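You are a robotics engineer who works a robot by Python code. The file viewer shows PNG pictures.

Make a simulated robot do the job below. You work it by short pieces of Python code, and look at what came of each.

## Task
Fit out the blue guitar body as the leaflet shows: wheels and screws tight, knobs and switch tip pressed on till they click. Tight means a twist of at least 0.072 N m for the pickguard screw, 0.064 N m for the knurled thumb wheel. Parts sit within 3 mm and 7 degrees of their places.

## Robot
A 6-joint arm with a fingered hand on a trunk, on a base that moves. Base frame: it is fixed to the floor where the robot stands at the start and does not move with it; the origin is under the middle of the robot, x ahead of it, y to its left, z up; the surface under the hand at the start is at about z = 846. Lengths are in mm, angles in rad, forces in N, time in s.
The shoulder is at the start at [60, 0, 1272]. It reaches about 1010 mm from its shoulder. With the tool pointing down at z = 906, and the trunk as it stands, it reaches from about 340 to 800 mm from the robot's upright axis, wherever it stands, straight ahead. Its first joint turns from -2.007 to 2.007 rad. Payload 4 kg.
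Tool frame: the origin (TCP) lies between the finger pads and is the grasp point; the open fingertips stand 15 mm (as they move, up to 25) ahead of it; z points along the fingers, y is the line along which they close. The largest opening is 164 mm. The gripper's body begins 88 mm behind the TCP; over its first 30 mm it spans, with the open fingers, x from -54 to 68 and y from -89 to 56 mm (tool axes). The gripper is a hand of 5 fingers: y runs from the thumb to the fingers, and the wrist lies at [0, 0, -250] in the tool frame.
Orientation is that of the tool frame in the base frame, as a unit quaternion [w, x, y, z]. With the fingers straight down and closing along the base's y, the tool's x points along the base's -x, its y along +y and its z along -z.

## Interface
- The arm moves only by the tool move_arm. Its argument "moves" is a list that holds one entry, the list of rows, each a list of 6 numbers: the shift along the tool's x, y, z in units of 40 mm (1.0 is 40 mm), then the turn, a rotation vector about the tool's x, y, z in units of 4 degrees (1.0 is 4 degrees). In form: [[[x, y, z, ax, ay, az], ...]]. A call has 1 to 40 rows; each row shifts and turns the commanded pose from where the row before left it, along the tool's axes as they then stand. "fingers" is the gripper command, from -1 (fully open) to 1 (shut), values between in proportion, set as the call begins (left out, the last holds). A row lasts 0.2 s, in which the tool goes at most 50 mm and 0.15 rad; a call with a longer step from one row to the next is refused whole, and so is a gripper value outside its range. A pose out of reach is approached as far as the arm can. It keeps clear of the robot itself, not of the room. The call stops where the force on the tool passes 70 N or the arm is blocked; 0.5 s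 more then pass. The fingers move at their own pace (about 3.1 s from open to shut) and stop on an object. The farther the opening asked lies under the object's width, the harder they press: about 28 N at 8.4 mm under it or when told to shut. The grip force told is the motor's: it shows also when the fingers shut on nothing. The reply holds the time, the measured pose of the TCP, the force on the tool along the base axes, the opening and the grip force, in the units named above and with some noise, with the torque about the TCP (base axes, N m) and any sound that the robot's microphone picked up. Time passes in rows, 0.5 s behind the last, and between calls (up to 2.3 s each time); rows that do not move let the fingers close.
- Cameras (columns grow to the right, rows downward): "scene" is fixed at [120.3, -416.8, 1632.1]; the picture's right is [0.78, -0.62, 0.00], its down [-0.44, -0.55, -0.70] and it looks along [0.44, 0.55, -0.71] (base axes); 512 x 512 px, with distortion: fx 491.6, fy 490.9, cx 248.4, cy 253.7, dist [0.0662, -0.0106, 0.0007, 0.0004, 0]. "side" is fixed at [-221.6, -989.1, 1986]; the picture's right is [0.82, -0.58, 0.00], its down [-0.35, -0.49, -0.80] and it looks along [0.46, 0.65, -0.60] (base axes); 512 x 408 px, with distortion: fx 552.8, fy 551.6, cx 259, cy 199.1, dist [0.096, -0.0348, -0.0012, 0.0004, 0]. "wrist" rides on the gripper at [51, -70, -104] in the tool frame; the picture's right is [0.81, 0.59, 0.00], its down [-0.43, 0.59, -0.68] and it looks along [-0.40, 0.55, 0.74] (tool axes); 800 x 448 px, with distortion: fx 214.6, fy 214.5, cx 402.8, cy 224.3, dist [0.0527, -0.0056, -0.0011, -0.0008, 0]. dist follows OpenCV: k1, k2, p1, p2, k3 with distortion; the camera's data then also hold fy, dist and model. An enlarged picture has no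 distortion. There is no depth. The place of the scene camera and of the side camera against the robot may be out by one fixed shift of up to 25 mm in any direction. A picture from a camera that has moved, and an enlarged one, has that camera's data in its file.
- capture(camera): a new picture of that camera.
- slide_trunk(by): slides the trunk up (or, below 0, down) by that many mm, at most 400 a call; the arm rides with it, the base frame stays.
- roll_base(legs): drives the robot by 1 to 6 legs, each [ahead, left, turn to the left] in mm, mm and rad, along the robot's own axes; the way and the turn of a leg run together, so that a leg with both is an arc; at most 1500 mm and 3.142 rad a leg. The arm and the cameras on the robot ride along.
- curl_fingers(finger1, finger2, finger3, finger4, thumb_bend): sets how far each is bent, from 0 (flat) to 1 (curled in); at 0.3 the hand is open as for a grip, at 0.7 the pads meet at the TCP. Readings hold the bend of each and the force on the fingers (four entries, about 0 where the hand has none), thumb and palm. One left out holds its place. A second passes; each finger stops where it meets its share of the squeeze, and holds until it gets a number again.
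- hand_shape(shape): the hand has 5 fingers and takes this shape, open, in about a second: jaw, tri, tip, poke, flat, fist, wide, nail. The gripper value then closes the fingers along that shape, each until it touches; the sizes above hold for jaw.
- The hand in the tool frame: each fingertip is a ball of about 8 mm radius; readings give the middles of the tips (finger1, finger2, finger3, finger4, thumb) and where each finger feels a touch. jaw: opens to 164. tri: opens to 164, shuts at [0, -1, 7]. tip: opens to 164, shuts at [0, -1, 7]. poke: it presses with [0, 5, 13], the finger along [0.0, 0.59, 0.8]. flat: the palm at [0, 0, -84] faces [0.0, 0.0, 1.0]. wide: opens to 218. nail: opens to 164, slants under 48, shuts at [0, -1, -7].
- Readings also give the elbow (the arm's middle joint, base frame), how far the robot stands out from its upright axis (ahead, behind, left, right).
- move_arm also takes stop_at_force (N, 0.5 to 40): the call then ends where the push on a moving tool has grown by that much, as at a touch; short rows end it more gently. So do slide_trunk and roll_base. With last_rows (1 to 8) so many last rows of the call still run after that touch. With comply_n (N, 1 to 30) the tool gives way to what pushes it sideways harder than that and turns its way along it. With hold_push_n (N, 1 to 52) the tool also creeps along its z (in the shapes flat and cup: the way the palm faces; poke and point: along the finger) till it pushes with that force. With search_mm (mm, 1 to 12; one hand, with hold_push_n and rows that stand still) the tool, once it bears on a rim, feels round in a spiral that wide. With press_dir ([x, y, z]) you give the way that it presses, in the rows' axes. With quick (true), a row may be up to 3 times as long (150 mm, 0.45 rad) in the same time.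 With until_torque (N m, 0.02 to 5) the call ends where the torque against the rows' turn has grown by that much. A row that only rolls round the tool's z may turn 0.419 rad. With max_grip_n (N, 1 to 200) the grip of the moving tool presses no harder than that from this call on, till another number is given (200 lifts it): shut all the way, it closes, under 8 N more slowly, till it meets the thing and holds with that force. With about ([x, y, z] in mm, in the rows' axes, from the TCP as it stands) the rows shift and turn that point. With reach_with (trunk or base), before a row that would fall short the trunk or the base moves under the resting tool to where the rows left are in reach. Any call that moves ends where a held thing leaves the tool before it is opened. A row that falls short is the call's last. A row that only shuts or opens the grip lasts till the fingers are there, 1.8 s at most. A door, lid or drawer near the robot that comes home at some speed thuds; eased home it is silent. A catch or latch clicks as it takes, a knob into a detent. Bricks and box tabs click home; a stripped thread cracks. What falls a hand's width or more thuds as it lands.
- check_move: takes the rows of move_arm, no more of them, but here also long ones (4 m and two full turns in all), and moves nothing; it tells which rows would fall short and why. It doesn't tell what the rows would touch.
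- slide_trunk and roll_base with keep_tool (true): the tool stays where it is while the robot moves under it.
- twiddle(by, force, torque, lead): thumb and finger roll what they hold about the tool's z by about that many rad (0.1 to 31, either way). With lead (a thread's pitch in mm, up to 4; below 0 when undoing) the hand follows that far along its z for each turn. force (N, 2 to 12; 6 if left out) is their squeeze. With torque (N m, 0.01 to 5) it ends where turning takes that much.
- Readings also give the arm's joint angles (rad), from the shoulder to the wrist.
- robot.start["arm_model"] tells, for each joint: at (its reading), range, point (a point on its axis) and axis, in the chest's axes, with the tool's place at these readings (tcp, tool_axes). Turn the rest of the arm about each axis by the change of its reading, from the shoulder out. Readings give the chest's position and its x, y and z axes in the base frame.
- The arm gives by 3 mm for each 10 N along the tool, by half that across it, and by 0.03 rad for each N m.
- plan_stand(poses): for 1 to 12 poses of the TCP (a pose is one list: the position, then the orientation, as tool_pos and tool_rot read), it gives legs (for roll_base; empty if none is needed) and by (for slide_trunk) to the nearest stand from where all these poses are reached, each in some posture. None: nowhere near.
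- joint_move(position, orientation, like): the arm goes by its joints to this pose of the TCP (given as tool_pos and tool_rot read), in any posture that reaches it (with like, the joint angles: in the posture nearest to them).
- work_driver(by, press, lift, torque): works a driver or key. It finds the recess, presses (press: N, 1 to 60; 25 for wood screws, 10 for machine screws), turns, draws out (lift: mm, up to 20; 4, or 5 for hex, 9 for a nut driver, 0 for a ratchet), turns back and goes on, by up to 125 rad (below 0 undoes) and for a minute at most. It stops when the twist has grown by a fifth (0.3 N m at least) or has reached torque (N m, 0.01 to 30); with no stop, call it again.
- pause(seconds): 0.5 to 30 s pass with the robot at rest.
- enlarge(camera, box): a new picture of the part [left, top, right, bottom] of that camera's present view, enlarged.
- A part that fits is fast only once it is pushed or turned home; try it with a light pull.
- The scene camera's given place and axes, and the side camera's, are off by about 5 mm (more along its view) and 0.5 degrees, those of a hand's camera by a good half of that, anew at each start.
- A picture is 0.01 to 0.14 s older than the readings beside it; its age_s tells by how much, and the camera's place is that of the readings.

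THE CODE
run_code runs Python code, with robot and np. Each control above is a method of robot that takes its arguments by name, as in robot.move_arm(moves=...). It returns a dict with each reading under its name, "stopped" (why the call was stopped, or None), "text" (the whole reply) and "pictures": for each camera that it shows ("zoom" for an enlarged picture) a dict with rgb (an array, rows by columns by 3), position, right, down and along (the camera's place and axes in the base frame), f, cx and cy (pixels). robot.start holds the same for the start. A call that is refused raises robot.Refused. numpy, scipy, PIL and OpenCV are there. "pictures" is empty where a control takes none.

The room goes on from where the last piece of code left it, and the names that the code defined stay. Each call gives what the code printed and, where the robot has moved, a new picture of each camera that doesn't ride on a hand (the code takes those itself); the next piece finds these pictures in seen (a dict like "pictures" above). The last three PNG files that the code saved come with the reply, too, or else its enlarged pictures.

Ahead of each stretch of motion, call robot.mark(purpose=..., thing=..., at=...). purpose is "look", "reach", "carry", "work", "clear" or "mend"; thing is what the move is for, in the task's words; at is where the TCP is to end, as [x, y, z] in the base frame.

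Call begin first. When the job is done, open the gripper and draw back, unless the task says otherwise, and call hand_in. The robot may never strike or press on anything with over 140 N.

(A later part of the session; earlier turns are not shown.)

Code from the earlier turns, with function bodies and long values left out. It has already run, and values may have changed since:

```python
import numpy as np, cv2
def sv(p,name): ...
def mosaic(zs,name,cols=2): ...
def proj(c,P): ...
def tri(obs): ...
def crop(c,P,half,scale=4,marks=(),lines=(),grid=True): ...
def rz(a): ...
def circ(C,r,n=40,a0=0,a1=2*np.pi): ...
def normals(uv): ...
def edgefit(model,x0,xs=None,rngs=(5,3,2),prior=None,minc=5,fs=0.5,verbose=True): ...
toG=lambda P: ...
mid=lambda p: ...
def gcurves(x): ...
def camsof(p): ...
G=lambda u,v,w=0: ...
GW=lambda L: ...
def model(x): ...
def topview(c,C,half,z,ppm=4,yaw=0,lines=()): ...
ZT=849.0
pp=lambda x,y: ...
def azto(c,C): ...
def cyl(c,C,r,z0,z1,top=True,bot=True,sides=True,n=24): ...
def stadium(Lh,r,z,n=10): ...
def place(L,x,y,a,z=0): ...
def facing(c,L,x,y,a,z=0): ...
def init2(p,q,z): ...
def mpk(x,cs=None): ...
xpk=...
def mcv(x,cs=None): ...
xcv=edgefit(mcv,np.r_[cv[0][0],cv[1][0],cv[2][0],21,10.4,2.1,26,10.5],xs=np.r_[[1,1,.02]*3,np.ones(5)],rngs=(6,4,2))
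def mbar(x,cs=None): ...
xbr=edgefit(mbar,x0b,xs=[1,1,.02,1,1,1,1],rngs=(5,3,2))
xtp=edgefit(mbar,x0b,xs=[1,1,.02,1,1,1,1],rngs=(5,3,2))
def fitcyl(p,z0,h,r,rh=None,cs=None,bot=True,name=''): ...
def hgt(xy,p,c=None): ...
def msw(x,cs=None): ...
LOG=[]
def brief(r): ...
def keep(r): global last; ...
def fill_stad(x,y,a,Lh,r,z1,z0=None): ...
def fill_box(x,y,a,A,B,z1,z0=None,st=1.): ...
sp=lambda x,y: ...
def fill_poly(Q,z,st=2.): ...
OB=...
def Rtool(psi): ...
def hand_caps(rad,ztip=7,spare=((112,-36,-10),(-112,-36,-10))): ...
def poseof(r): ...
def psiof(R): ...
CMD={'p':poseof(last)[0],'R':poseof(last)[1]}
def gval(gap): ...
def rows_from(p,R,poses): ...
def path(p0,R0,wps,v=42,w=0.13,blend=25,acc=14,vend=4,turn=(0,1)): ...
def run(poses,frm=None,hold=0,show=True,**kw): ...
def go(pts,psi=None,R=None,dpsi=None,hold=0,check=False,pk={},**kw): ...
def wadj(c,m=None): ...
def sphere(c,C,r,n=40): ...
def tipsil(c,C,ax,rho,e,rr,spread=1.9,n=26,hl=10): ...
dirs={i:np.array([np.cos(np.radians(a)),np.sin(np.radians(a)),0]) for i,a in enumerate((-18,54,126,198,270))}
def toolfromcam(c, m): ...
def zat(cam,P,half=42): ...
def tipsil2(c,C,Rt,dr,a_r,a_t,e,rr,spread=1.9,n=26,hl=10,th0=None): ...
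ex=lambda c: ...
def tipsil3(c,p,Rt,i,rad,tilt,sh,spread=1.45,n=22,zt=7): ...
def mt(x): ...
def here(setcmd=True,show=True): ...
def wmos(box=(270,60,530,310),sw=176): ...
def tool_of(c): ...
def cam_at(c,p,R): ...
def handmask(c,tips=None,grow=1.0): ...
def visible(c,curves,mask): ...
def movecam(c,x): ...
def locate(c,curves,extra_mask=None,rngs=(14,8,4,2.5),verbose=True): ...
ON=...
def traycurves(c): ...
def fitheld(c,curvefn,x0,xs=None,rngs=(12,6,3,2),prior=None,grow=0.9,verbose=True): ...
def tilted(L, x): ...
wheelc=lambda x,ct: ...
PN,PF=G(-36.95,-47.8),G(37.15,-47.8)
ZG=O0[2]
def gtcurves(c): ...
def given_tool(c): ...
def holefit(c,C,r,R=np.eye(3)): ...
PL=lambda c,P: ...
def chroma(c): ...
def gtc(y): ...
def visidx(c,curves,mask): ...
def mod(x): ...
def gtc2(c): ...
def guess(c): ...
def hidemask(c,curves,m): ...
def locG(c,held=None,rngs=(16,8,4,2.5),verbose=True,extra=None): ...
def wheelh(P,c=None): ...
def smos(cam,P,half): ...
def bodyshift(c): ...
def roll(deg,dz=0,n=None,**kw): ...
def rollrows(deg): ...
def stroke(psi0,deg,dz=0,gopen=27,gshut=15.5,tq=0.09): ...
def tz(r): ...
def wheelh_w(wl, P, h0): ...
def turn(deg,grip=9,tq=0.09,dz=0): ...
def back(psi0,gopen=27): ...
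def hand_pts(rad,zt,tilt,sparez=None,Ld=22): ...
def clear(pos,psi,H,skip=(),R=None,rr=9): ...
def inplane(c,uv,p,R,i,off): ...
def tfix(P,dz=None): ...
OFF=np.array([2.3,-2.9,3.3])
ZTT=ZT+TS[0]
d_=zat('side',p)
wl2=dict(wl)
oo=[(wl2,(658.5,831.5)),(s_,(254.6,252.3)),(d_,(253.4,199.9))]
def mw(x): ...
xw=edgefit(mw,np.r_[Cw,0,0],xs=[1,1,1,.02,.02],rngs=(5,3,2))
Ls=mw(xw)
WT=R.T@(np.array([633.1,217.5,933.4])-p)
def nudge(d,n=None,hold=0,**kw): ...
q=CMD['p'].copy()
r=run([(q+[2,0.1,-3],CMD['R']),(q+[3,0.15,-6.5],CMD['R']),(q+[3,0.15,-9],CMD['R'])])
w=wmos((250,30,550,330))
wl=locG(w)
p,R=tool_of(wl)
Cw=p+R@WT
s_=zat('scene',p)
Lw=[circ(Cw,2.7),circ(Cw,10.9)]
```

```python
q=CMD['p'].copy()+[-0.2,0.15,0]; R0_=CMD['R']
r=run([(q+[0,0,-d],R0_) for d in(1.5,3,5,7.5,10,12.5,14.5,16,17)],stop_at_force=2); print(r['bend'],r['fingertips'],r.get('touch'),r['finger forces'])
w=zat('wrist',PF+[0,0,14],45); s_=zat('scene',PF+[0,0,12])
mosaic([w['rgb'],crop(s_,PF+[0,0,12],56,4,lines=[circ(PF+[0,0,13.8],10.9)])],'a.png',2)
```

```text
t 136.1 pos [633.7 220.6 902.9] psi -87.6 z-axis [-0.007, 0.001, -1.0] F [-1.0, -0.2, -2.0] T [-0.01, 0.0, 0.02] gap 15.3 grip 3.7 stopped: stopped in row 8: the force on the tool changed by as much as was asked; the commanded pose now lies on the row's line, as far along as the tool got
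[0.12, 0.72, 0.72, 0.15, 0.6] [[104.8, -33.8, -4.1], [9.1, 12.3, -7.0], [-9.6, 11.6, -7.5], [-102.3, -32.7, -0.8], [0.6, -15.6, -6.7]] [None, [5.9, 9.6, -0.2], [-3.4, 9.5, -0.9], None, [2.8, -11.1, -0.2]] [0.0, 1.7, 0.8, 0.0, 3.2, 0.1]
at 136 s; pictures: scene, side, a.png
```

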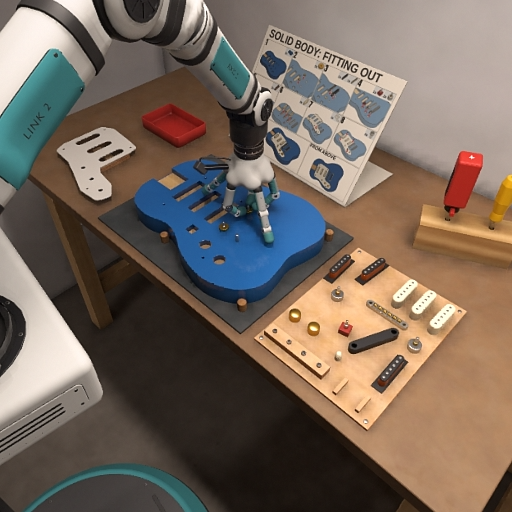

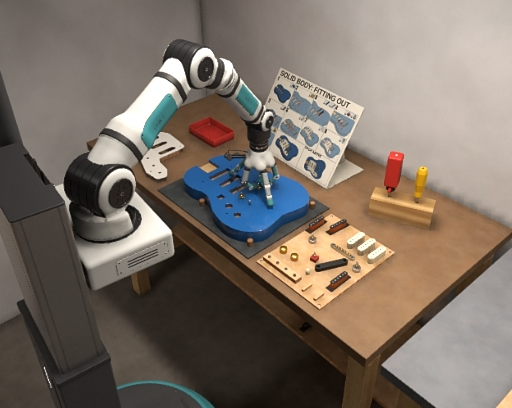

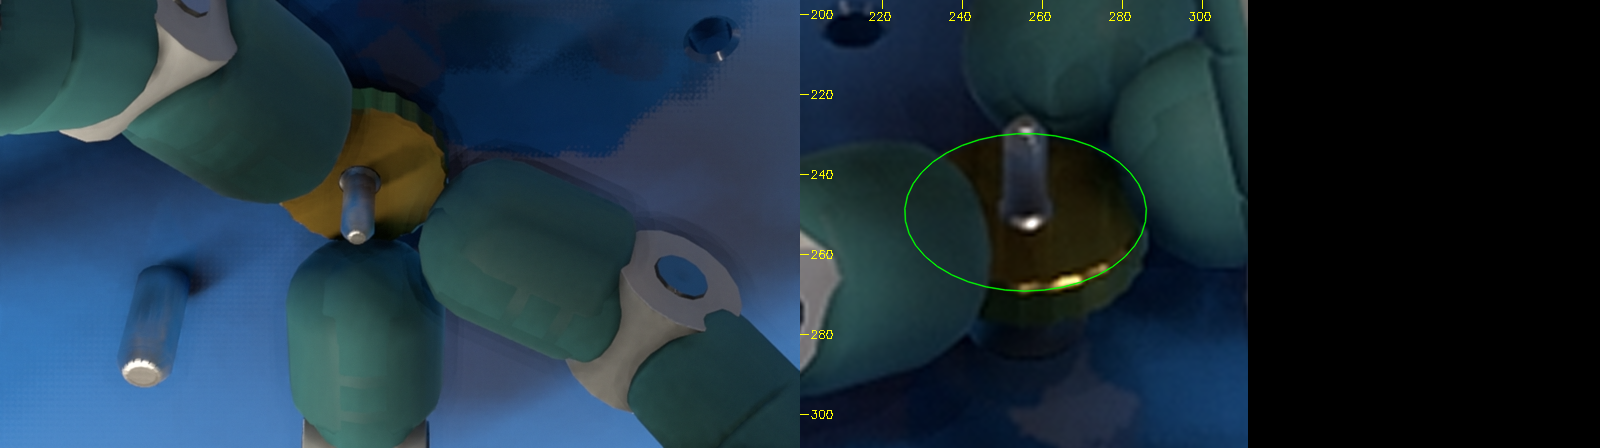

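```python
robot.mark(purpose='reach',thing='thumb wheel on the far post',at=[*PF[:2],ZG+18.3])
CMD['p'],CMD['R']=np.r_[PF[:2]-[0.5,0.15],poseof(last)[0][2]+3.4],Rtool(-87.6)
r=run([],hold=2,fingers=gval(33),max_grip_n=200,show=False)
r=go([np.r_[PF[:2],ZG+46]],-45,pk=dict(v=16,turn=(0.45,1)))
r=keep(robot.hand_shape(shape='tip'))
r=run([(CMD['p'],Rtool(a)) for a in np.linspace(-45,-10,10)[1:]],hold=3,fingers=gval(29)); print(r['fingertips'])
w=wmos((250,30,550,330)); wl=locG(w,extra=[circ(PF+[0,0,13.8],10.9),circ(PN+[0,0,11.5],10.9)]); p,R=tool_of(wl)
sv(crop(wl,np.array(wl['rgb'].shape[1::-1])/2,np.array(wl['rgb'].shape[1::-1])//2,0.55,lines=wl['V']),'b.png')
```

```text
t 139.8 pos [633.2 219.4 937.3] psi -44.8 z-axis [-0.007, -0.001, -1.0] F [-0.2, 0.1, -1.0] T [0.0, -0.03, 0.01] gap 31.9 grip 0.0 stopped: None
t 143.6 pos [635.4 220.3 936.2] psi -10.0 z-axis [-0.006, 0.001, -1.0] F [0.6, -0.1, -0.7] T [0.03, -0.01, -0.04] gap 30.6 grip 0.1 stopped: None
[[110.3, -35.6, -8.3], [13.3, 17.0, 5.6], [-12.8, 17.1, 5.9], [-112.4, -36.9, -9.7], [0.9, -24.4, 6.0]]
edgefit n 148 med|r| 0.70 inl 0.64
located [636.94 217.51 940.83] psi -9.95 z-axis [-0.0056, -0.0087] shift [-0.44  0.39  1.48] [-0.41  0.02  0.03] minus reading [ 1.54 -2.79  4.63] minus cmd [ 0.85 -0.14  1.05]
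at 144 s; pictures: scene, side, b.png
```

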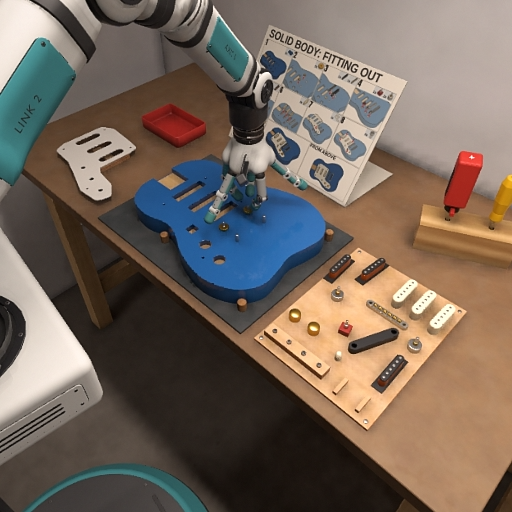

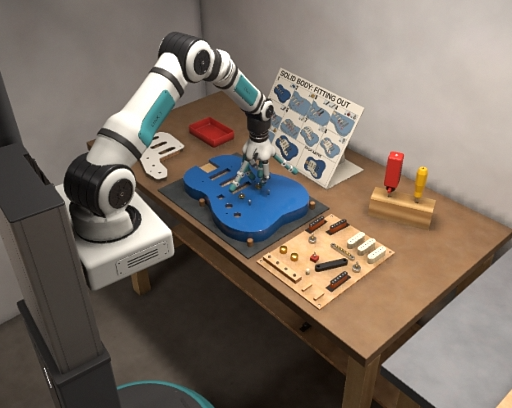

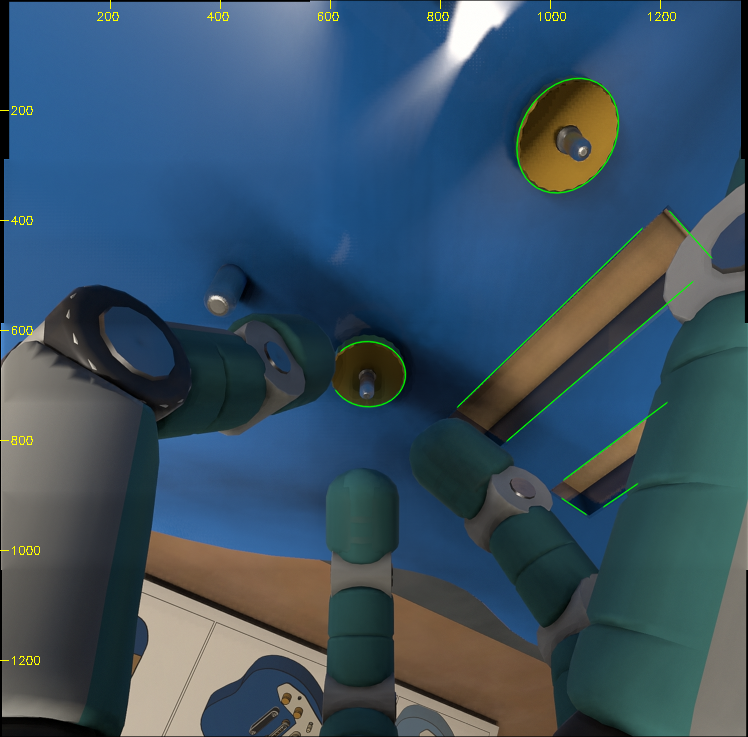

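```python
CMD['p']=np.r_[p[:2],poseof(last)[0][2]+3.5]
r=go([np.r_[PF[:2],ZG+18.4]],-22,pk=dict(v=12,turn=(0,0.5)),hold=1)
robot.mark(purpose='work',thing='thumb wheel on the far post',at=[*PF[:2],ZG+17])
r=turn(93); nst=1
while nst<5 and not r['stopped'] and max(t for t in tz(r) if t)<9:
    back(-22); r=turn(93,dz=0.5 if nst in(2,4) else 0); nst+=1
w=zat('wrist',PF+[0,0,14],45); sv(w['rgb'],'a.png')
```

```text
t 144.9 pos [633.9 221.1 909.6] psi -22.0 z-axis [-0.006, 0.003, -1.0] F [-0.2, -0.1, 1.2] T [-0.02, -0.03, 0.01] gap 29.2 grip 0.0 stopped: None
  gripped ([634.0, 221.0, 909.2], 18.4, [0.0, 3.3, 4.2, 0.0, 6.2, 0.0], [None, 5.9, 5.6, None, 6.0])
t 148.3 pos [634.5 220.5 908.8] psi -115.2 z-axis [-0.006, 0.001, -1.0] F [-0.5, 0.4, 0.3] T [0.02, 0.0, 0.03] gap 18.3 grip 9.4 stopped: None
    [0.1, 4.8, 4.5, 0.1, 7.0, 0.1] [None, 5.7, 6.6, None, 5.7] []
  gripped ([633.5, 220.3, 908.8], 19.9, [0.0, 2.3, 3.5, 0.1, 4.5, 0.0], [None, 6.3, 5.3, None, 5.9])
t 154.0 pos [633.1 220.1 908.8] psi -115.0 z-axis [-0.006, -0.002, -1.0] F [-0.1, 0.5, -0.3] T [0.03, 0.03, 0.0] gap 19.7 grip 7.0 stopped: None
    [0.0, 3.7, 4.2, 0.1, 6.1, 0.0] [None, 6.0, 6.1, None, 5.9] []
  gripped ([633.2, 219.9, 908.5], 16.1, [0.0, 2.9, 3.5, 0.0, 6.3, 0.0], [None, 7.3, 6.3, None, 6.9])
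t 159.5 pos [633.4 219.3 908.7] psi -114.9 z-axis [-0.01, -0.004, -1.0] F [-2.0, -0.2, -0.2] T [0.0, 0.02, 0.02] gap 16.0 grip 8.9 stopped: None
    [0.0, 4.4, 5.2, 0.0, 8.1, 0.1] [None, 6.5, 8.0, None, 7.0] []
  gripped ([633.4, 219.0, 908.8], 17.8, [0.1, 3.8, 4.9, 0.1, 6.6, 0.1], [None, 6.2, 7.4, None, 5.9])
t 165.2 pos [633.8 219.1 908.8] psi -115.2 z-axis [-0.014, 0.003, -1.0] F [-1.5, -1.6, 0.1] T [-0.01, 0.0, 0.02] gap 17.8 grip 8.7 stopped: None
    [0.0, 3.7, 5.1, 0.1, 7.3, 0.1] [None, 5.7, 7.3, None, 5.5] []
  gripped ([633.1, 218.8, 908.5], 17.3, [0.0, 2.8, 4.8, 0.0, 6.9, 0.0], [None, 6.7, 7.2, None, 6.9])
t 170.8 pos [633.7 219.4 908.6] psi -115.2 z-axis [-0.012, -0.0, -1.0] F [-0.5, -1.5, -0.1] T [0.0, 0.02, 0.03] gap 16.9 grip 9.4 stopped: None
    [0.1, 4.1, 5.7, 0.1, 8.2, 0.0] [None, 5.5, 6.8, None, 6.5] []
at 171 s; pictures: scene, side, a.png
```

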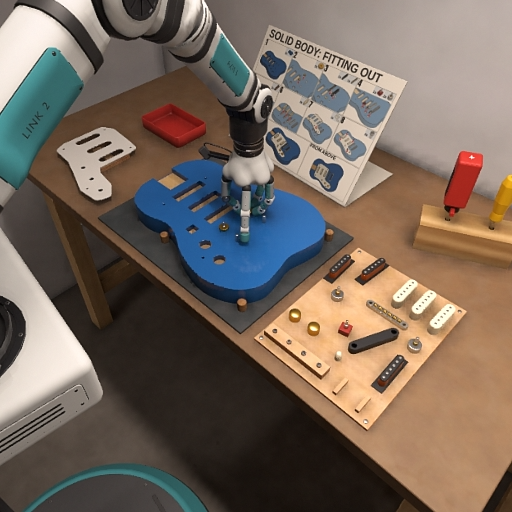

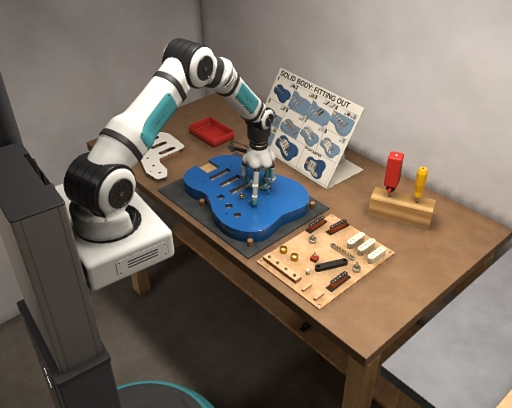

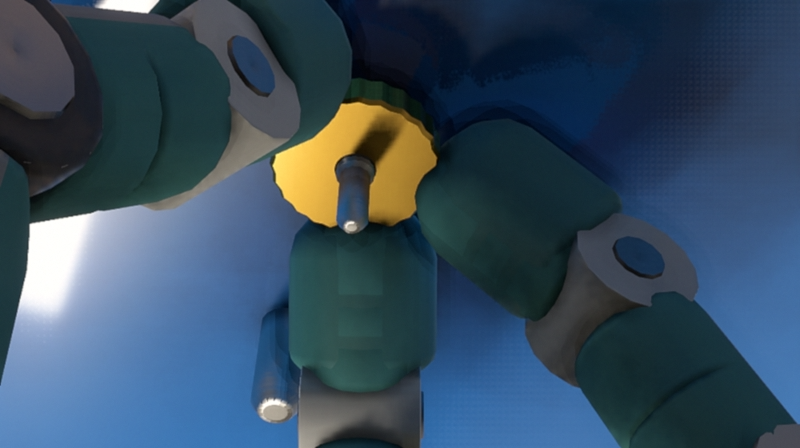

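```python
back(-22); w=wmos((320,130,480,270),132); w=cam_at(w,np.r_[PF[:2],911.6],Rtool(-22)); y,L=wheelh_w(w,PF,11.0); print(y); ims=[crop(w,PF+[0,0,12],(130,110),2,lines=L)]
if y[0]<11.4:
    r=turn(93,dz=0.5); nst+=1
    while nst<11 and not r['stopped'] and max(t for t in tz(r) if t)<9:
        back(-22); r=turn(93,dz=0.5 if nst in(7,) else 0); nst+=1
mosaic(ims,'a.png',1)
```

```text
[10.66  0.07 -0.14]
  gripped ([633.5, 219.3, 908.4], 16.2, [0.0, 4.5, 5.1, 0.0, 8.2, 0.1], [None, 7.0, 7.3, None, 6.0])
t 176.5 pos [633.3 219.3 908.2] psi -115.0 z-axis [-0.008, -0.003, -1.0] F [-0.7, -1.3, -0.6] T [-0.04, 0.01, -0.02] gap 16.5 grip 8.9 stopped: None
    [0.0, 5.0, 5.3, 0.0, 7.4, 0.1] [None, 6.9, 7.2, None, 5.9] []
  gripped ([633.1, 219.9, 907.2], 18.0, [0.0, 2.4, 3.9, 0.0, 4.8, 0.0], [None, 6.7, 7.3, None, 6.1])
t 182.2 pos [633.3 219.4 907. ] psi -115.1 z-axis [-0.01, -0.004, -1.0] F [2.4, -1.0, -0.2] T [0.03, -0.01, 0.03] gap 18.1 grip 8.5 stopped: None
    [0.1, 5.2, 5.0, 0.1, 5.7, 0.0] [None, 6.6, 7.0, None, 6.7] []
  gripped ([633.5, 220.3, 907.2], 17.2, [0.1, 3.7, 3.2, 0.0, 5.4, 0.1], [None, 6.4, 6.2, None, 5.8])
t 187.9 pos [632.8 221.5 906.5] psi -115.2 z-axis [-0.012, -0.0, -1.0] F [-0.7, -0.2, 0.3] T [-0.02, 0.01, 0.0] gap 17.9 grip 6.3 stopped: None
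    [0.0, 4.1, 3.9, 0.0, 6.6, 0.0] [None, 5.9, 6.3, None, 6.1] []
  gripped ([633.8, 220.4, 907.2], 17.4, [0.0, 4.4, 4.7, 0.1, 7.9, 0.1], [None, 6.4, 6.4, None, 5.7])
t 193.3 pos [633.  221.  906.5] psi -115.2 z-axis [-0.007, 0.0, -1.0] F [1.2, 2.1, -0.1] T [-0.01, 0.0, 0.0] gap 17.7 grip 8.8 stopped: None
    [0.0, 5.6, 4.2, 0.1, 7.8, 0.0] [None, 5.4, 5.7, None, 7.1] []
  gripped ([632.6, 220.6, 906.5], 17.5, [0.0, 4.9, 4.0, 0.0, 8.6, 0.0], [None, 5.7, 6.1, None, 6.4])
t 198.9 pos [632.7 221.1 906.5] psi -115.2 z-axis [-0.003, 0.005, -1.0] F [-0.2, 1.3, 0.7] T [0.01, -0.01, 0.0] gap 17.2 grip 9.5 stopped: None
    [0.1, 5.3, 3.9, 0.0, 8.0, 0.1] [None, 5.9, 6.4, None, 6.6] []
  gripped ([633.2, 220.9, 906.2], 15.9, [0.1, 4.5, 5.1, 0.0, 8.8, 0.0], [None, 6.1, 7.4, None, 6.3])
t 204.5 pos [633.  221.  906.5] psi -115.2 z-axis [-0.008, 0.005, -1.0] F [0.3, -1.0, -0.3] T [-0.02, -0.02, 0.01] gap 15.9 grip 9.5 stopped: None
    [0.1, 5.0, 5.8, 0.0, 7.1, 0.1] [None, 6.0, 6.7, None, 6.3] []
at 204 s; pictures: scene, side, a.png
```

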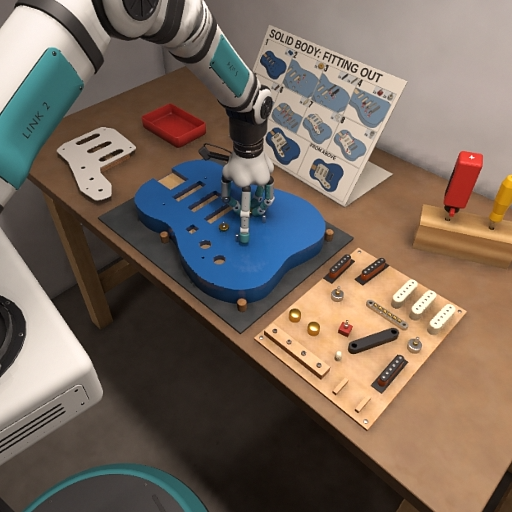

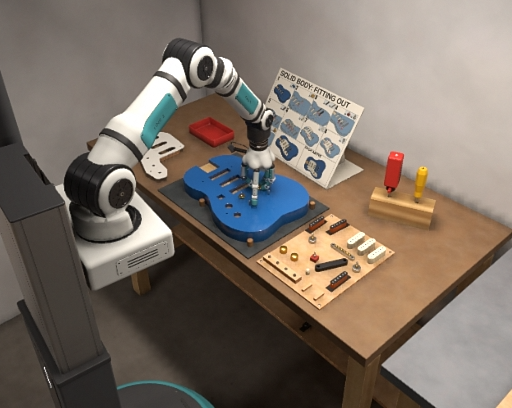

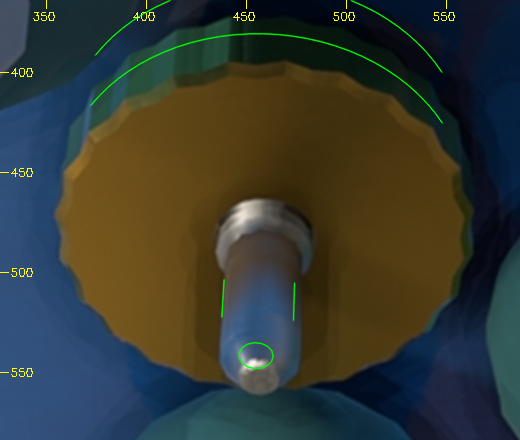

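```python
ims=[]
while nst<14 and not r['stopped'] and max(t for t in tz(r) if t)<9:
    back(-22); ims.append(zat('wrist',PF+[0,0,12],37)); r=turn(93); nst+=1
mosaic([crop(c,(400,224),(150,150),1.5) for c in ims],'a.png',3)
```

```text
gripped ([633.6, 220.9, 906.7], 18.0, [0.1, 4.2, 4.6, 0.0, 7.2, 0.0], [None, 5.6, 7.4, None, 6.2])
t 210.4 pos [632.5 219.9 905.9] psi -114.8 z-axis [-0.009, -0.001, -1.0] F [-1.2, -1.6, -0.1] T [0.0, 0.03, 0.04] gap 17.7 grip 9.2 stopped: None
    [0.1, 4.4, 5.1, 0.0, 7.2, 0.1] [None, 5.5, 6.9, None, 6.1] []
  gripped ([632.4, 219.4, 905.8], 17.6, [0.0, 4.5, 4.0, 0.0, 8.0, 0.1], [None, 5.4, 5.8, None, 5.7])
t 216.1 pos [635.3 222.2 907.4] psi -115.0 z-axis [-0.004, -0.0, -1.0] F [1.8, 3.4, 0.0] T [0.04, -0.05, 0.06] gap 17.2 grip 8.7 stopped: None
    [0.0, 3.2, 6.1, 0.0, 8.3, 0.0] [None, 7.6, 6.8, None, 7.4] []
  gripped ([632.4, 221.0, 906.4], 18.0, [0.1, 3.9, 5.0, 0.0, 8.3, 0.0], [None, 6.1, 6.1, None, 6.3])
t 221.8 pos [635.5 221.7 911.4] psi -115.3 z-axis [-0.003, 0.005, -1.0] F [0.3, 0.4, 9.8] T [0.02, 0.06, -0.01] gap 18.7 grip 7.0 stopped: None
    [0.0, 1.5, 5.1, 0.0, 7.4, 0.0] [None, 9.6, 9.6, None, 11.2] []
at 222 s; pictures: scene, side, a.png
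```

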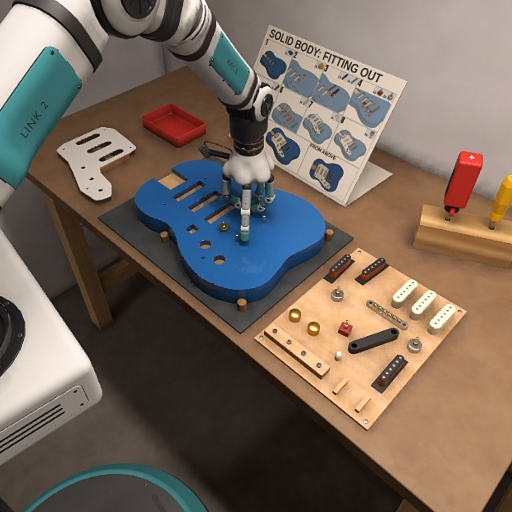

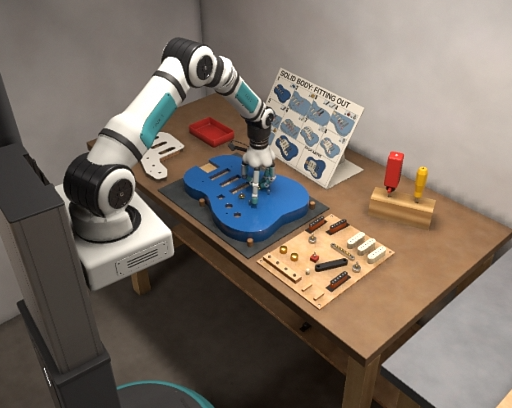

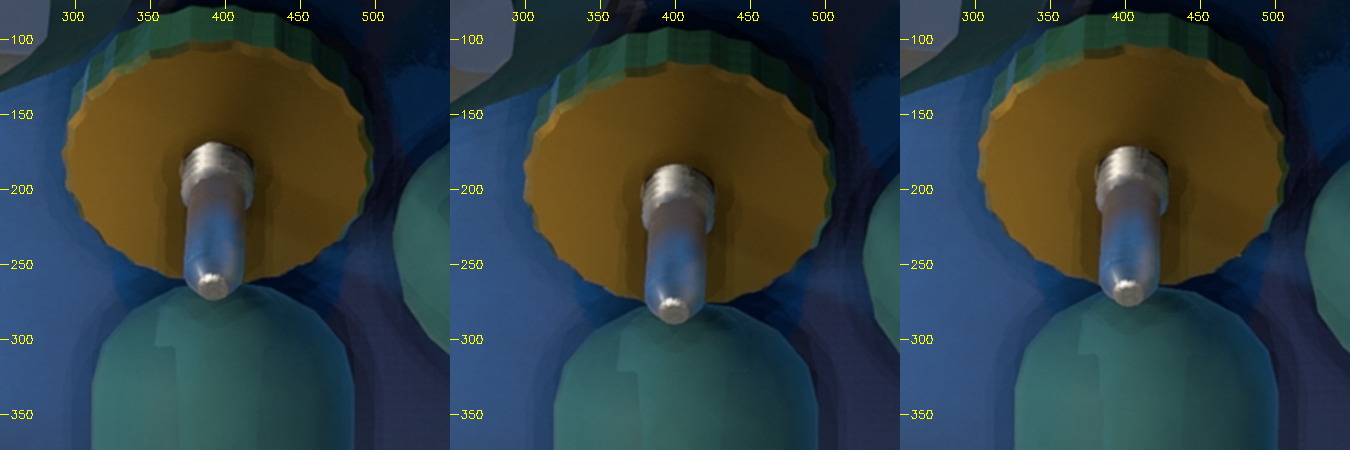

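```python
r=back(-45); brief(r)
ims=[zat('wrist',PF+[0,0,12],37)]
r=keep(robot.move_arm(moves=[[[0.]*6]*4],fingers=gval(10),max_grip_n=11)); brief(r); print(r['finger forces'],tz(r))
r=keep(robot.move_arm(moves=[[[0,0,0,0,0,1.0]]*10],until_torque=0.09)); brief(r); print(r['finger forces'],tz(r)); print(r['text'][-200:])
ims.append(zat('wrist',PF+[0,0,12],37))
mosaic([crop(c,(400,224),(200,200),1.2) for c in ims],'a.png',2)
```

```text
t 225.0 pos [634.7 221.1 907.8] psi -45.0 z-axis [-0.004, -0.0, -1.0] F [-0.4, -0.4, 0.4] T [-0.01, 0.01, -0.01] gap 26.0 grip 0.1 stopped: None
t 226.9 pos [634.7 220.2 907.3] psi -45.0 z-axis [-0.004, -0.0, -1.0] F [-0.1, -1.5, 0.0] T [0.01, 0.03, 0.04] gap 16.8 grip 11.3 stopped: None
[0.1, 5.9, 6.1, 0.1, 10.2, 0.0] [None, 6.1, 6.7, None, 5.3]
t 229.4 pos [631.9 221.4 907.1] psi -84.8 z-axis [-0.01, 0.001, -1.0] F [-1.5, -1.4, -0.3] T [0.02, -0.01, 0.11] gap 17.2 grip 10.9 stopped: None
[0.1, 6.1, 6.9, 0.0, 10.4, 0.1] [None, 6.1, 7.3, None, 6.3]
robot x, y, heading: [2.3, -2.3, 0.001]
stands out: [694.0, 308.0, 318.0, 308.0]
chest position: [1.6, 2.1, 1271.0]
chest axes: [[1.0, -0.0001, -0.0018], [0.0001, 1.0, -0.0017], [0.0018, 0.0017, 1.0]]
at 229 s; pictures: scene, side, a.png
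```

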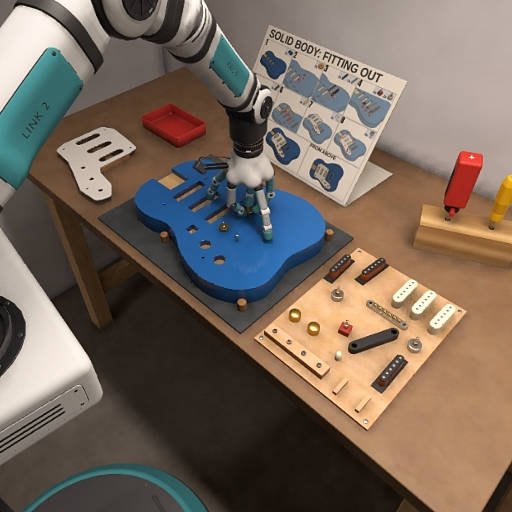

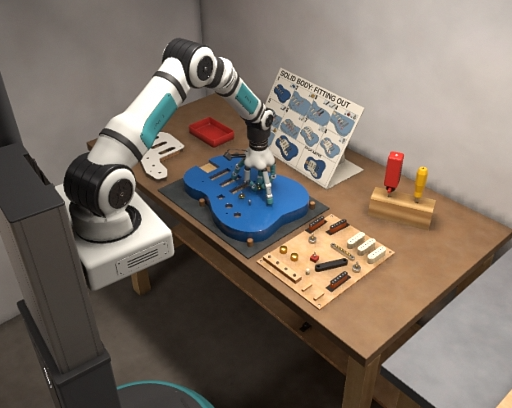

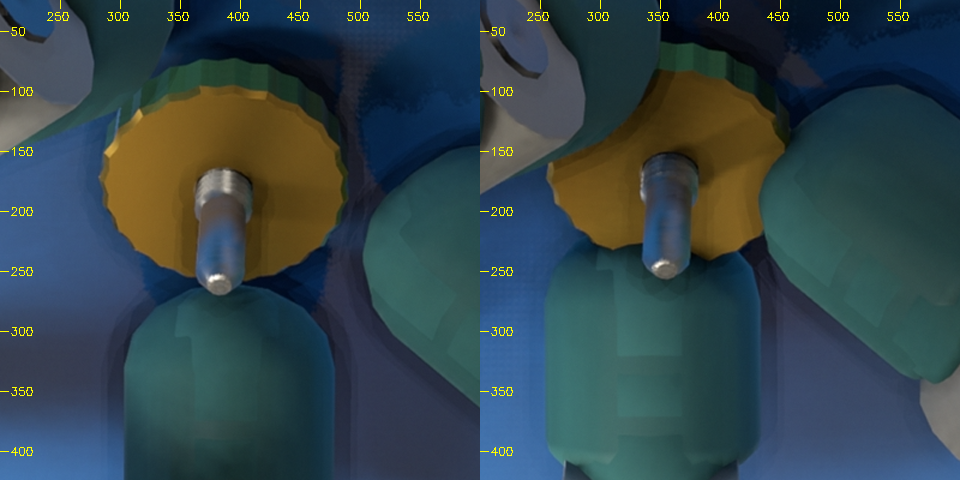

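```python
T=[]
for i in range(4):
    r=keep(robot.pause(seconds=0.5)); T.append(r['wrist_torque'][2])
print(T,np.mean(T)); print('free baseline',np.mean([l['wrist_torque'][2] for l in LOG if l['finger_force']<1]),np.std([l['wrist_torque'][2] for l in LOG if l['finger_force']<1]))
```

```text
[0.14, 0.11, 0.1, 0.14] 0.1225
free baseline -0.008108108108108109 0.02103251509010132
at 231 s; pictures: scene, side
```

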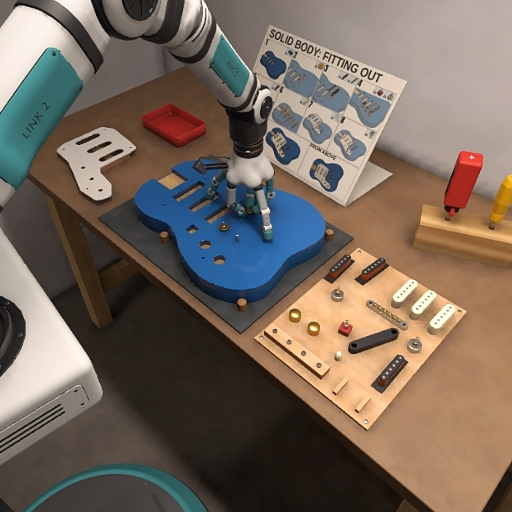

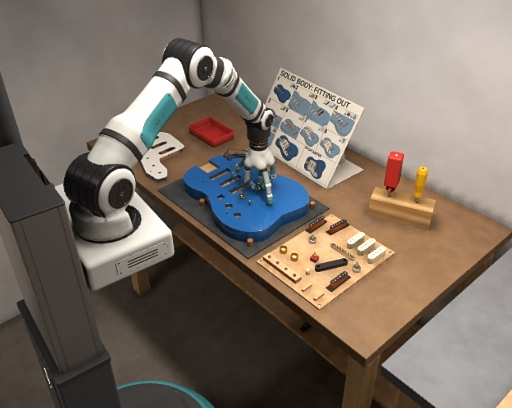

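```python
OB['wheelF']=fill_stad(*PF[:2],0,0,11,ZG+11.5)
def hand_pts(rad,arc=False):
    P=[];S=[]
    tilt=np.interp(rad,[8,24,90],[0.8,0.65,0.05])
    for i in(1,2,4):
        d=dirs[i]; T=d*rad+[0,0,6.5]; J=T+d*23*np.sin(tilt)-np.array([0,0,23*np.cos(tilt)]); M=d*(rad*0.38+46)+[0,0,-43]; K=d*52+[0,0,-90]
        P+=list(np.linspace(T,J,7))+list(np.linspace(J,M,7))+list(np.linspace(M,K,4))
    for i in(0,3):
        d=dirs[i]
        for r_,z in(((118,-11),(113,-6.5),(107,-2),(100,2.5),(94,5)) if arc else ((118,-11),)): S+=list(np.linspace(d*r_+[0,0,z],d*55+[0,0,-90],16))
    return np.array(P),np.array(S)
def T2(x): return tfix([x[0],x[1],ZT])[:2]
PARTS={'tail':(T2(xtp),xtp[2],19,9.5),'bridge':(T2(xbr),xbr[2],14,8.5)}
for i in range(3):
    PARTS['pick%d'%(i+1)]=(T2(xpk[3*i:]),xpk[3*i+2],14,21); PARTS['cover%d'%(i+1)]=(T2(xcv[3*i:]),xcv[3*i+2],20,20)
def bargrip(n,psi,dx=0,extra=4):
    c,a,wd,h=PARTS[n]; rho=(wd+16)/1.809; yc=-rho+8+wd/2
    return np.r_[c,ZTT+h+6.5]-Rtool(psi)@[dx,yc,0],rho+extra
for n in PARTS:
    for flip in(0,-180):
        psi=np.degrees(PARTS[n][1])+flip
        if psi<-250: psi+=360
        pos,rho=bargrip(n,psi); print(n,'psi %.0f'%psi,pos,'up',clear(pos,psi,hand_pts(rho),[n]),'down',clear(pos,psi,hand_pts(rho,True),[n])[1])
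```

```text
tail psi -17 [ 619.05 -165.41  867.2 ] up [(0.9, 'switch'), (0.6, 'cover3')] down (-0.8, 'strip')
tail psi -197 [ 617.93 -168.93  867.2 ] up [(8.0, 'pick3'), (-5.4, 'cover2')] down (-8.4, 'cover2')
bridge psi -84 [ 686.36 -142.6   866.2 ] up [(-0.3, 'cover1'), (-0.9, 'pot1')] down (-8.2, 'pot1')
bridge psi 96 [ 683.21 -142.96  866.2 ] up [(-8.7, 'cover1'), (8.8, 'pick1')] down (-8.1, 'cover3')
pick1 psi 9 [701.78  -1.88 878.7 ] up [(11.8, 'pick2'), (30.4, 'pot1')] down (8.4, 'pot1')
pick1 psi -171 [702.28  -5.   878.7 ] up [(11.3, 'body'), (27.9, 'body')] down (27.9, 'body')
cover1 psi 7 [ 745.7 -131.4  877.7] up [(-4.7, 'cover2'), (15.3, 'tail')] down (-0.6, 'tail')
cover1 psi -173 [ 746.15 -135.18  877.7 ] up [(-3.4, 'cover2'), (23.0, 'switch')] down (14.3, 'bridge')
pick2 psi 1 [748.76 -49.22 878.7 ] up [(12.4, 'pick1'), (22.8, 'pot1')] down (11.7, 'pot1')
pick2 psi -179 [748.79 -52.39 878.7 ] up [(16.7, 'pick1'), (24.3, 'pot1')] down (7.8, 'pick1')
cover2 psi 7 [ 750.47 -171.05  877.7 ] up [(-3.4, 'cover1'), (9.6, 'pot2')] down (-3.8, 'pot2')
cover2 psi -173 [ 750.93 -174.83  877.7 ] up [(-4.7, 'cover1'), (17.3, 'tail')] down (6.2, 'tail')
pick3 psi 7 [ 591.44 -226.08  878.7 ] up [(23.0, 'tail'), (19.9, 'cover3')] down (10.2, 'pot2')
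pick3 psi -173 [ 591.85 -229.23  878.7 ] up [(27.1, 'tail'), (14.0, 'cover2')] down (5.3, 'bridge')
cover3 psi 6 [ 749.66 -213.23  877.7 ] up [(-2.0, 'cover2'), (30.9, 'pick3')] down (11.4, 'pot2')
cover3 psi -174 [ 750.04 -217.01  877.7 ] up [(-3.2, 'cover2'), (17.1, 'tail')] down (2.7, 'tail')
at 231 s; pictures: none, as the robot has not moved
```

```python
for n,psis in(('tail',(-17.5,-197.5)),('bridge',(-83.6,))):
    for psi in psis:
        for dx in range(-15,16,3):
            pos,rho=bargrip(n,psi,dx,3.5); print(n,psi,dx,clear(pos,psi,hand_pts(rho),[n]),clear(pos,psi,hand_pts(rho,True),[n])[1], clear(pos,psi,hand_pts(rho),[n,'tail','bridge'])[0])
```

```text
tail -17.5 -15 [(-4.4, 'switch'), (5.6, 'strip')] (-6.8, 'strip') (-4.4, 'switch')
tail -17.5 -12 [(-5.5, 'switch'), (4.9, 'strip')] (-5.9, 'strip') (-5.5, 'switch')
tail -17.5 -9 [(-4.8, 'switch'), (4.3, 'cover3')] (-5.0, 'strip') (-4.8, 'switch')
tail -17.5 -6 [(-2.9, 'switch'), (2.7, 'cover3')] (-3.6, 'strip') (-2.9, 'switch')
tail -17.5 -3 [(-1.0, 'switch'), (1.6, 'cover3')] (-2.1, 'strip') (-1.0, 'switch')
tail -17.5 0 [(1.2, 'switch'), (0.6, 'cover3')] (-0.8, 'strip') (1.2, 'switch')
tail -17.5 3 [(3.6, 'switch'), (0.4, 'cover3')] (-0.9, 'cover3') (3.6, 'switch')
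tail -17.5 6 [(6.3, 'switch'), (0.2, 'cover3')] (-1.7, 'cover3') (6.3, 'switch')
tail -17.5 9 [(5.8, 'pick3'), (0.6, 'cover3')] (-2.7, 'cover3') (5.8, 'pick3')
tail -17.5 12 [(5.0, 'pick3'), (1.6, 'cover3')] (-3.6, 'cover3') (5.0, 'pick3')
tail -17.5 15 [(4.8, 'pick3'), (2.7, 'cover3')] (-4.7, 'cover3') (4.8, 'pick3')
tail -197.5 -15 [(9.2, 'pot2'), (-5.4, 'cover2')] (-8.6, 'cover2') (9.2, 'pot2')
tail -197.5 -12 [(9.6, 'pick3'), (-5.4, 'cover2')] (-8.8, 'cover2') (9.6, 'pick3')
tail -197.5 -9 [(9.7, 'pick3'), (-5.4, 'cover2')] (-8.8, 'cover2') (9.7, 'pick3')
tail -197.5 -6 [(10.2, 'pick3'), (-5.4, 'cover2')] (-8.5, 'cover2') (10.2, 'pick3')
tail -197.5 -3 [(9.0, 'pick3'), (-5.4, 'cover2')] (-8.4, 'cover2') (9.0, 'pick3')
tail -197.5 0 [(8.3, 'pick3'), (-5.4, 'cover2')] (-8.4, 'cover2') (8.3, 'pick3')
tail -197.5 3 [(8.0, 'pick3'), (-5.4, 'cover2')] (-8.2, 'cover2') (8.0, 'pick3')
tail -197.5 6 [(8.0, 'pick3'), (-5.4, 'cover2')] (-8.0, 'cover2') (8.0, 'pick3')
tail -197.5 9 [(8.0, 'pick3'), (-5.4, 'cover2')] (-7.6, 'cover2') (8.0, 'pick3')
tail -197.5 12 [(5.9, 'switch'), (-5.0, 'cover2')] (-5.5, 'cover2') (5.9, 'switch')
tail -197.5 15 [(4.2, 'switch'), (-4.3, 'cover2')] (-5.5, 'bridge') (4.2, 'switch')
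bridge -83.6 -15 [(-7.9, 'cover1'), (2.9, 'pot2')] (-8.2, 'pot2') (-7.9, 'cover1')
bridge -83.6 -12 [(-5.9, 'cover1'), (5.0, 'pot2')] (-8.0, 'pot1') (-5.9, 'cover1')
bridge -83.6 -9 [(-3.7, 'cover1'), (6.0, 'pot1')] (-8.1, 'pot2') (-3.7, 'cover1')
bridge -83.6 -6 [(-1.3, 'cover1'), (3.7, 'pot1')] (-8.0, 'pot1') (-1.3, 'cover1')
bridge -83.6 -3 [(1.2, 'cover1'), (1.8, 'pot1')] (-8.2, 'pot1') (1.2, 'cover1')
bridge -83.6 0 [(-0.3, 'cover1'), (-0.9, 'pot1')] (-8.2, 'pot1') (-0.3, 'cover1')
bridge -83.6 3 [(-2.7, 'cover1'), (-3.4, 'pot1')] (-8.7, 'pot1') (-2.7, 'cover1')
bridge -83.6 6 [(-5.1, 'cover1'), (-5.0, 'pot1')] (-8.5, 'pot1') (-5.1, 'cover1')
bridge -83.6 9 [(-7.1, 'cover1'), (-5.5, 'pot1')] (-8.7, 'pot1') (-7.1, 'cover1')
bridge -83.6 12 [(-8.4, 'cover1'), (-7.4, 'pot1')] (-8.3, 'pot1') (-8.4, 'cover1')
bridge -83.6 15 [(-8.6, 'cover1'), (-7.6, 'pot1')] (-8.3, 'pot1') (-8.6, 'cover1')
at 231 s; pictures: none, as the robot has not moved
```

```python
def sync(): 
    pr,Rr=poseof(last); CMD['p'],CMD['R']=pr+OFF,Rr
OFF=np.array([2.2,-2.8,3.5])
robot.mark(purpose='clear',thing='thumb wheel on the far post',at=[*PF[:2],955])
sync(); r=run([],hold=1,fingers=gval(31),max_grip_n=10,show=False)
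psi=np.degrees(xtp[2]); pos,rho=bargrip('tail',psi,3,3.8); print(pos,rho)
robot.mark(purpose='reach',thing='black tailpiece',at=list(pos))
p=CMD['p']
r=go([p+[0,0,48],[pos[0],pos[1]+20,958],[*pos[:2],903]],psi,pk=dict(blend=45,turn=(0.1,0.85)),hold=1)
def locT(c,verbose=True,extra=()):
    c=guess(c); V=visible(c,[tfix(l) for l in traycurves(c)[:-4]]+list(extra),handmask(c))
    y=edgefit(lambda x:(lambda cc:[(cc,l) for l in V])(movecam(c,x)),np.zeros(6),xs=[1,1,1,.005,.005,.005],rngs=(16,10,5,3),fs=1.0,prior=lambda x:np.r_[x[:2]/1.2,x[2]/0.3,x[3:5]/0.001,x[5]/0.004],verbose=verbose)
    o=movecam(c,y); o['V']=V; p,R=tool_of(o)
    if verbose: print('located',p,'psi %.2f'%psiof(R),'z-axis',np.round(R[:2,2],4).tolist(),'shift',y[:3],np.degrees(y[3:]),'minus reading',p-poseof(last)[0],'minus cmd',p-CMD['p'])
    return o
def full(c,s,lines=()): return crop(c,np.array(c['rgb'].shape[1::-1])/2,np.array(c['rgb'].shape[1::-1])//2,s,lines=lines)
w=wmos((250,30,550,330)); wl=locT(w); p,R=tool_of(wl); sv(full(wl,0.7,wl['V']),'a.png')
```

```text
[ 621.91 -166.31  867.2 ] 23.147705914870095
t 237.3 pos [ 620.2 -164.2  899.2] psi -17.7 z-axis [0.001, -0.004, -1.0] F [0.4, 0.2, -0.5] T [-0.05, -0.02, 0.03] gap 31.0 grip 0.1 stopped: None
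edgefit n 474 med|r| 0.49 inl 0.74
located [ 621.22 -167.94  903.41] psi -17.67 z-axis [0.0063, -0.0035] shift [-1.45 -0.53  1.02] [ 0.09 -0.25 -0.01] minus reading [ 1.02 -3.74  4.21] minus cmd [-0.69 -1.63  0.41]
at 237 s; pictures: scene, side, a.png
```

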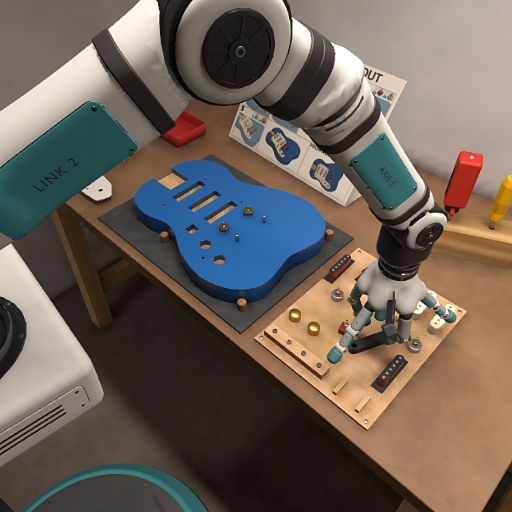

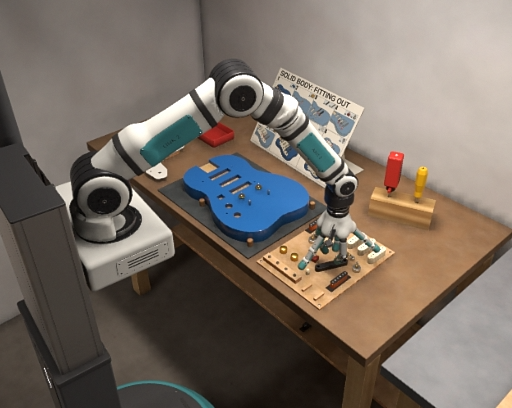

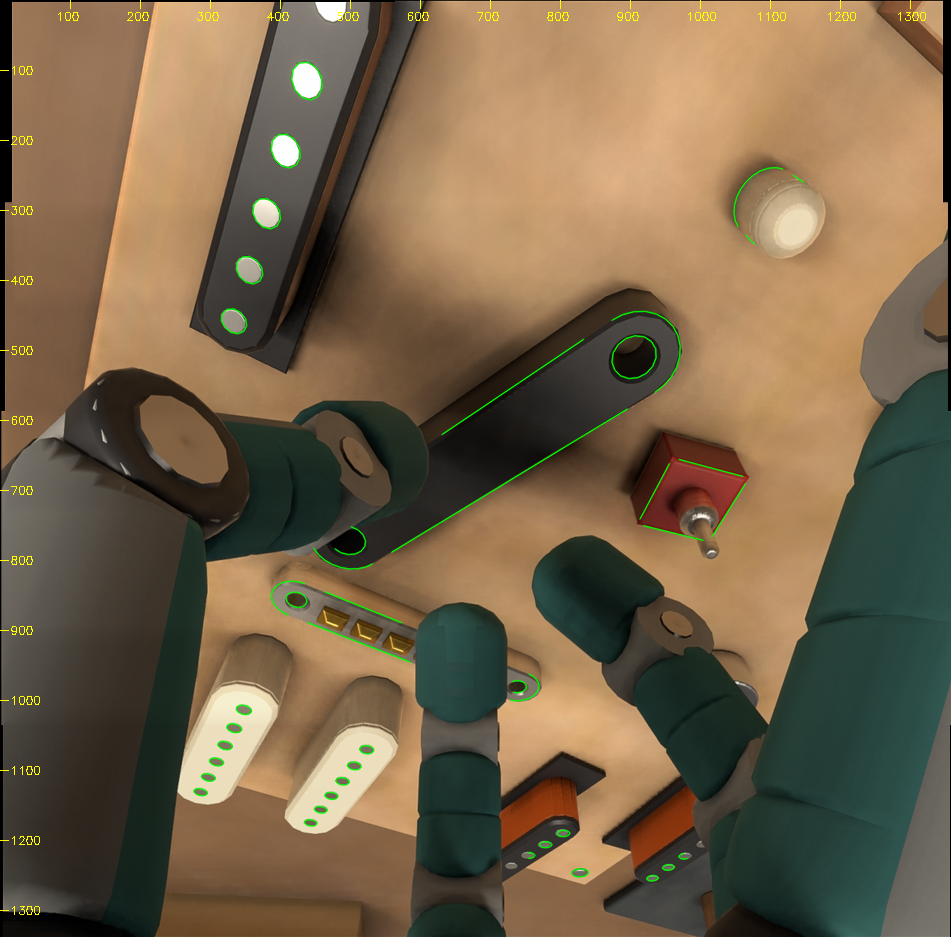

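```python
def fs(r): print('   bend',r['bend'],'forces',r['finger forces'],'tips',r['fingertips'],'touch',r.get('touch'))
CMD['p']=p.copy(); pos[2]=867.7
r=go([pos+[0,0,20],pos],psi,stop_at_force=3,pk=dict(v=12,blend=8,vend=3)); fs(r)
r=keep(robot.curl_fingers(finger1=0,finger2=0.74,finger3=0.74,finger4=0,thumb_bend=0.74)); brief(r); fs(r)
w=wmos((250,30,550,330)); wl=locT(w); p,R=tool_of(wl); sv(full(wl,0.6,wl['V']),'a.png')
```

```text
t 239.1 pos [ 621. -163.  863.] psi -17.7 z-axis [0.001, -0.004, -1.0] F [-0.4, 0.0, 0.1] T [0.0, 0.02, -0.01] gap 31.0 grip 0.0 stopped: None
   bend [0.0, 0.62, 0.62, 0.0, 0.62] forces [0.1, 0.1, 0.1, 0.0, 0.0, 0.0] tips [[109.5, -36.1, -9.2], [14.2, 18.6, 5.6], [-13.7, 18.5, 7.4], [-112.9, -36.1, -11.3], [-0.2, -23.5, 7.2]] touch None
t 240.3 pos [ 619.5 -161.6  864.5] psi -17.7 z-axis [0.001, -0.004, -1.0] F [-1.0, -0.9, 3.2] T [-0.02, -0.02, -0.01] gap 99.9 grip 4.7 stopped: None
   bend [0.0, 0.64, 0.64, 0.0, 0.68] forces [0.0, 1.8, 2.2, 0.1, 4.4, 0.1] tips [[111.9, -36.1, -9.9], [10.8, 16.2, 8.3], [-11.3, 16.7, 8.0], [-118.7, -37.8, -16.3], [0.1, -15.6, 7.5]] touch [None, [10.2, 9.0, 7.7], [-11.1, 8.9, 8.1], None, [0.0, -9.7, 8.5]]
edgefit n 228 med|r| 0.83 inl 0.59
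located [ 621.51 -165.99  868.37] psi -17.68 z-axis [0.0078, -0.0028] shift [-0.69 -1.52  0.48] [ 0.11 -0.31  0.03] minus reading [ 2.01 -4.39  3.87] minus cmd [-0.39  0.32  0.67]
at 240 s; pictures: scene, side, a.png
```

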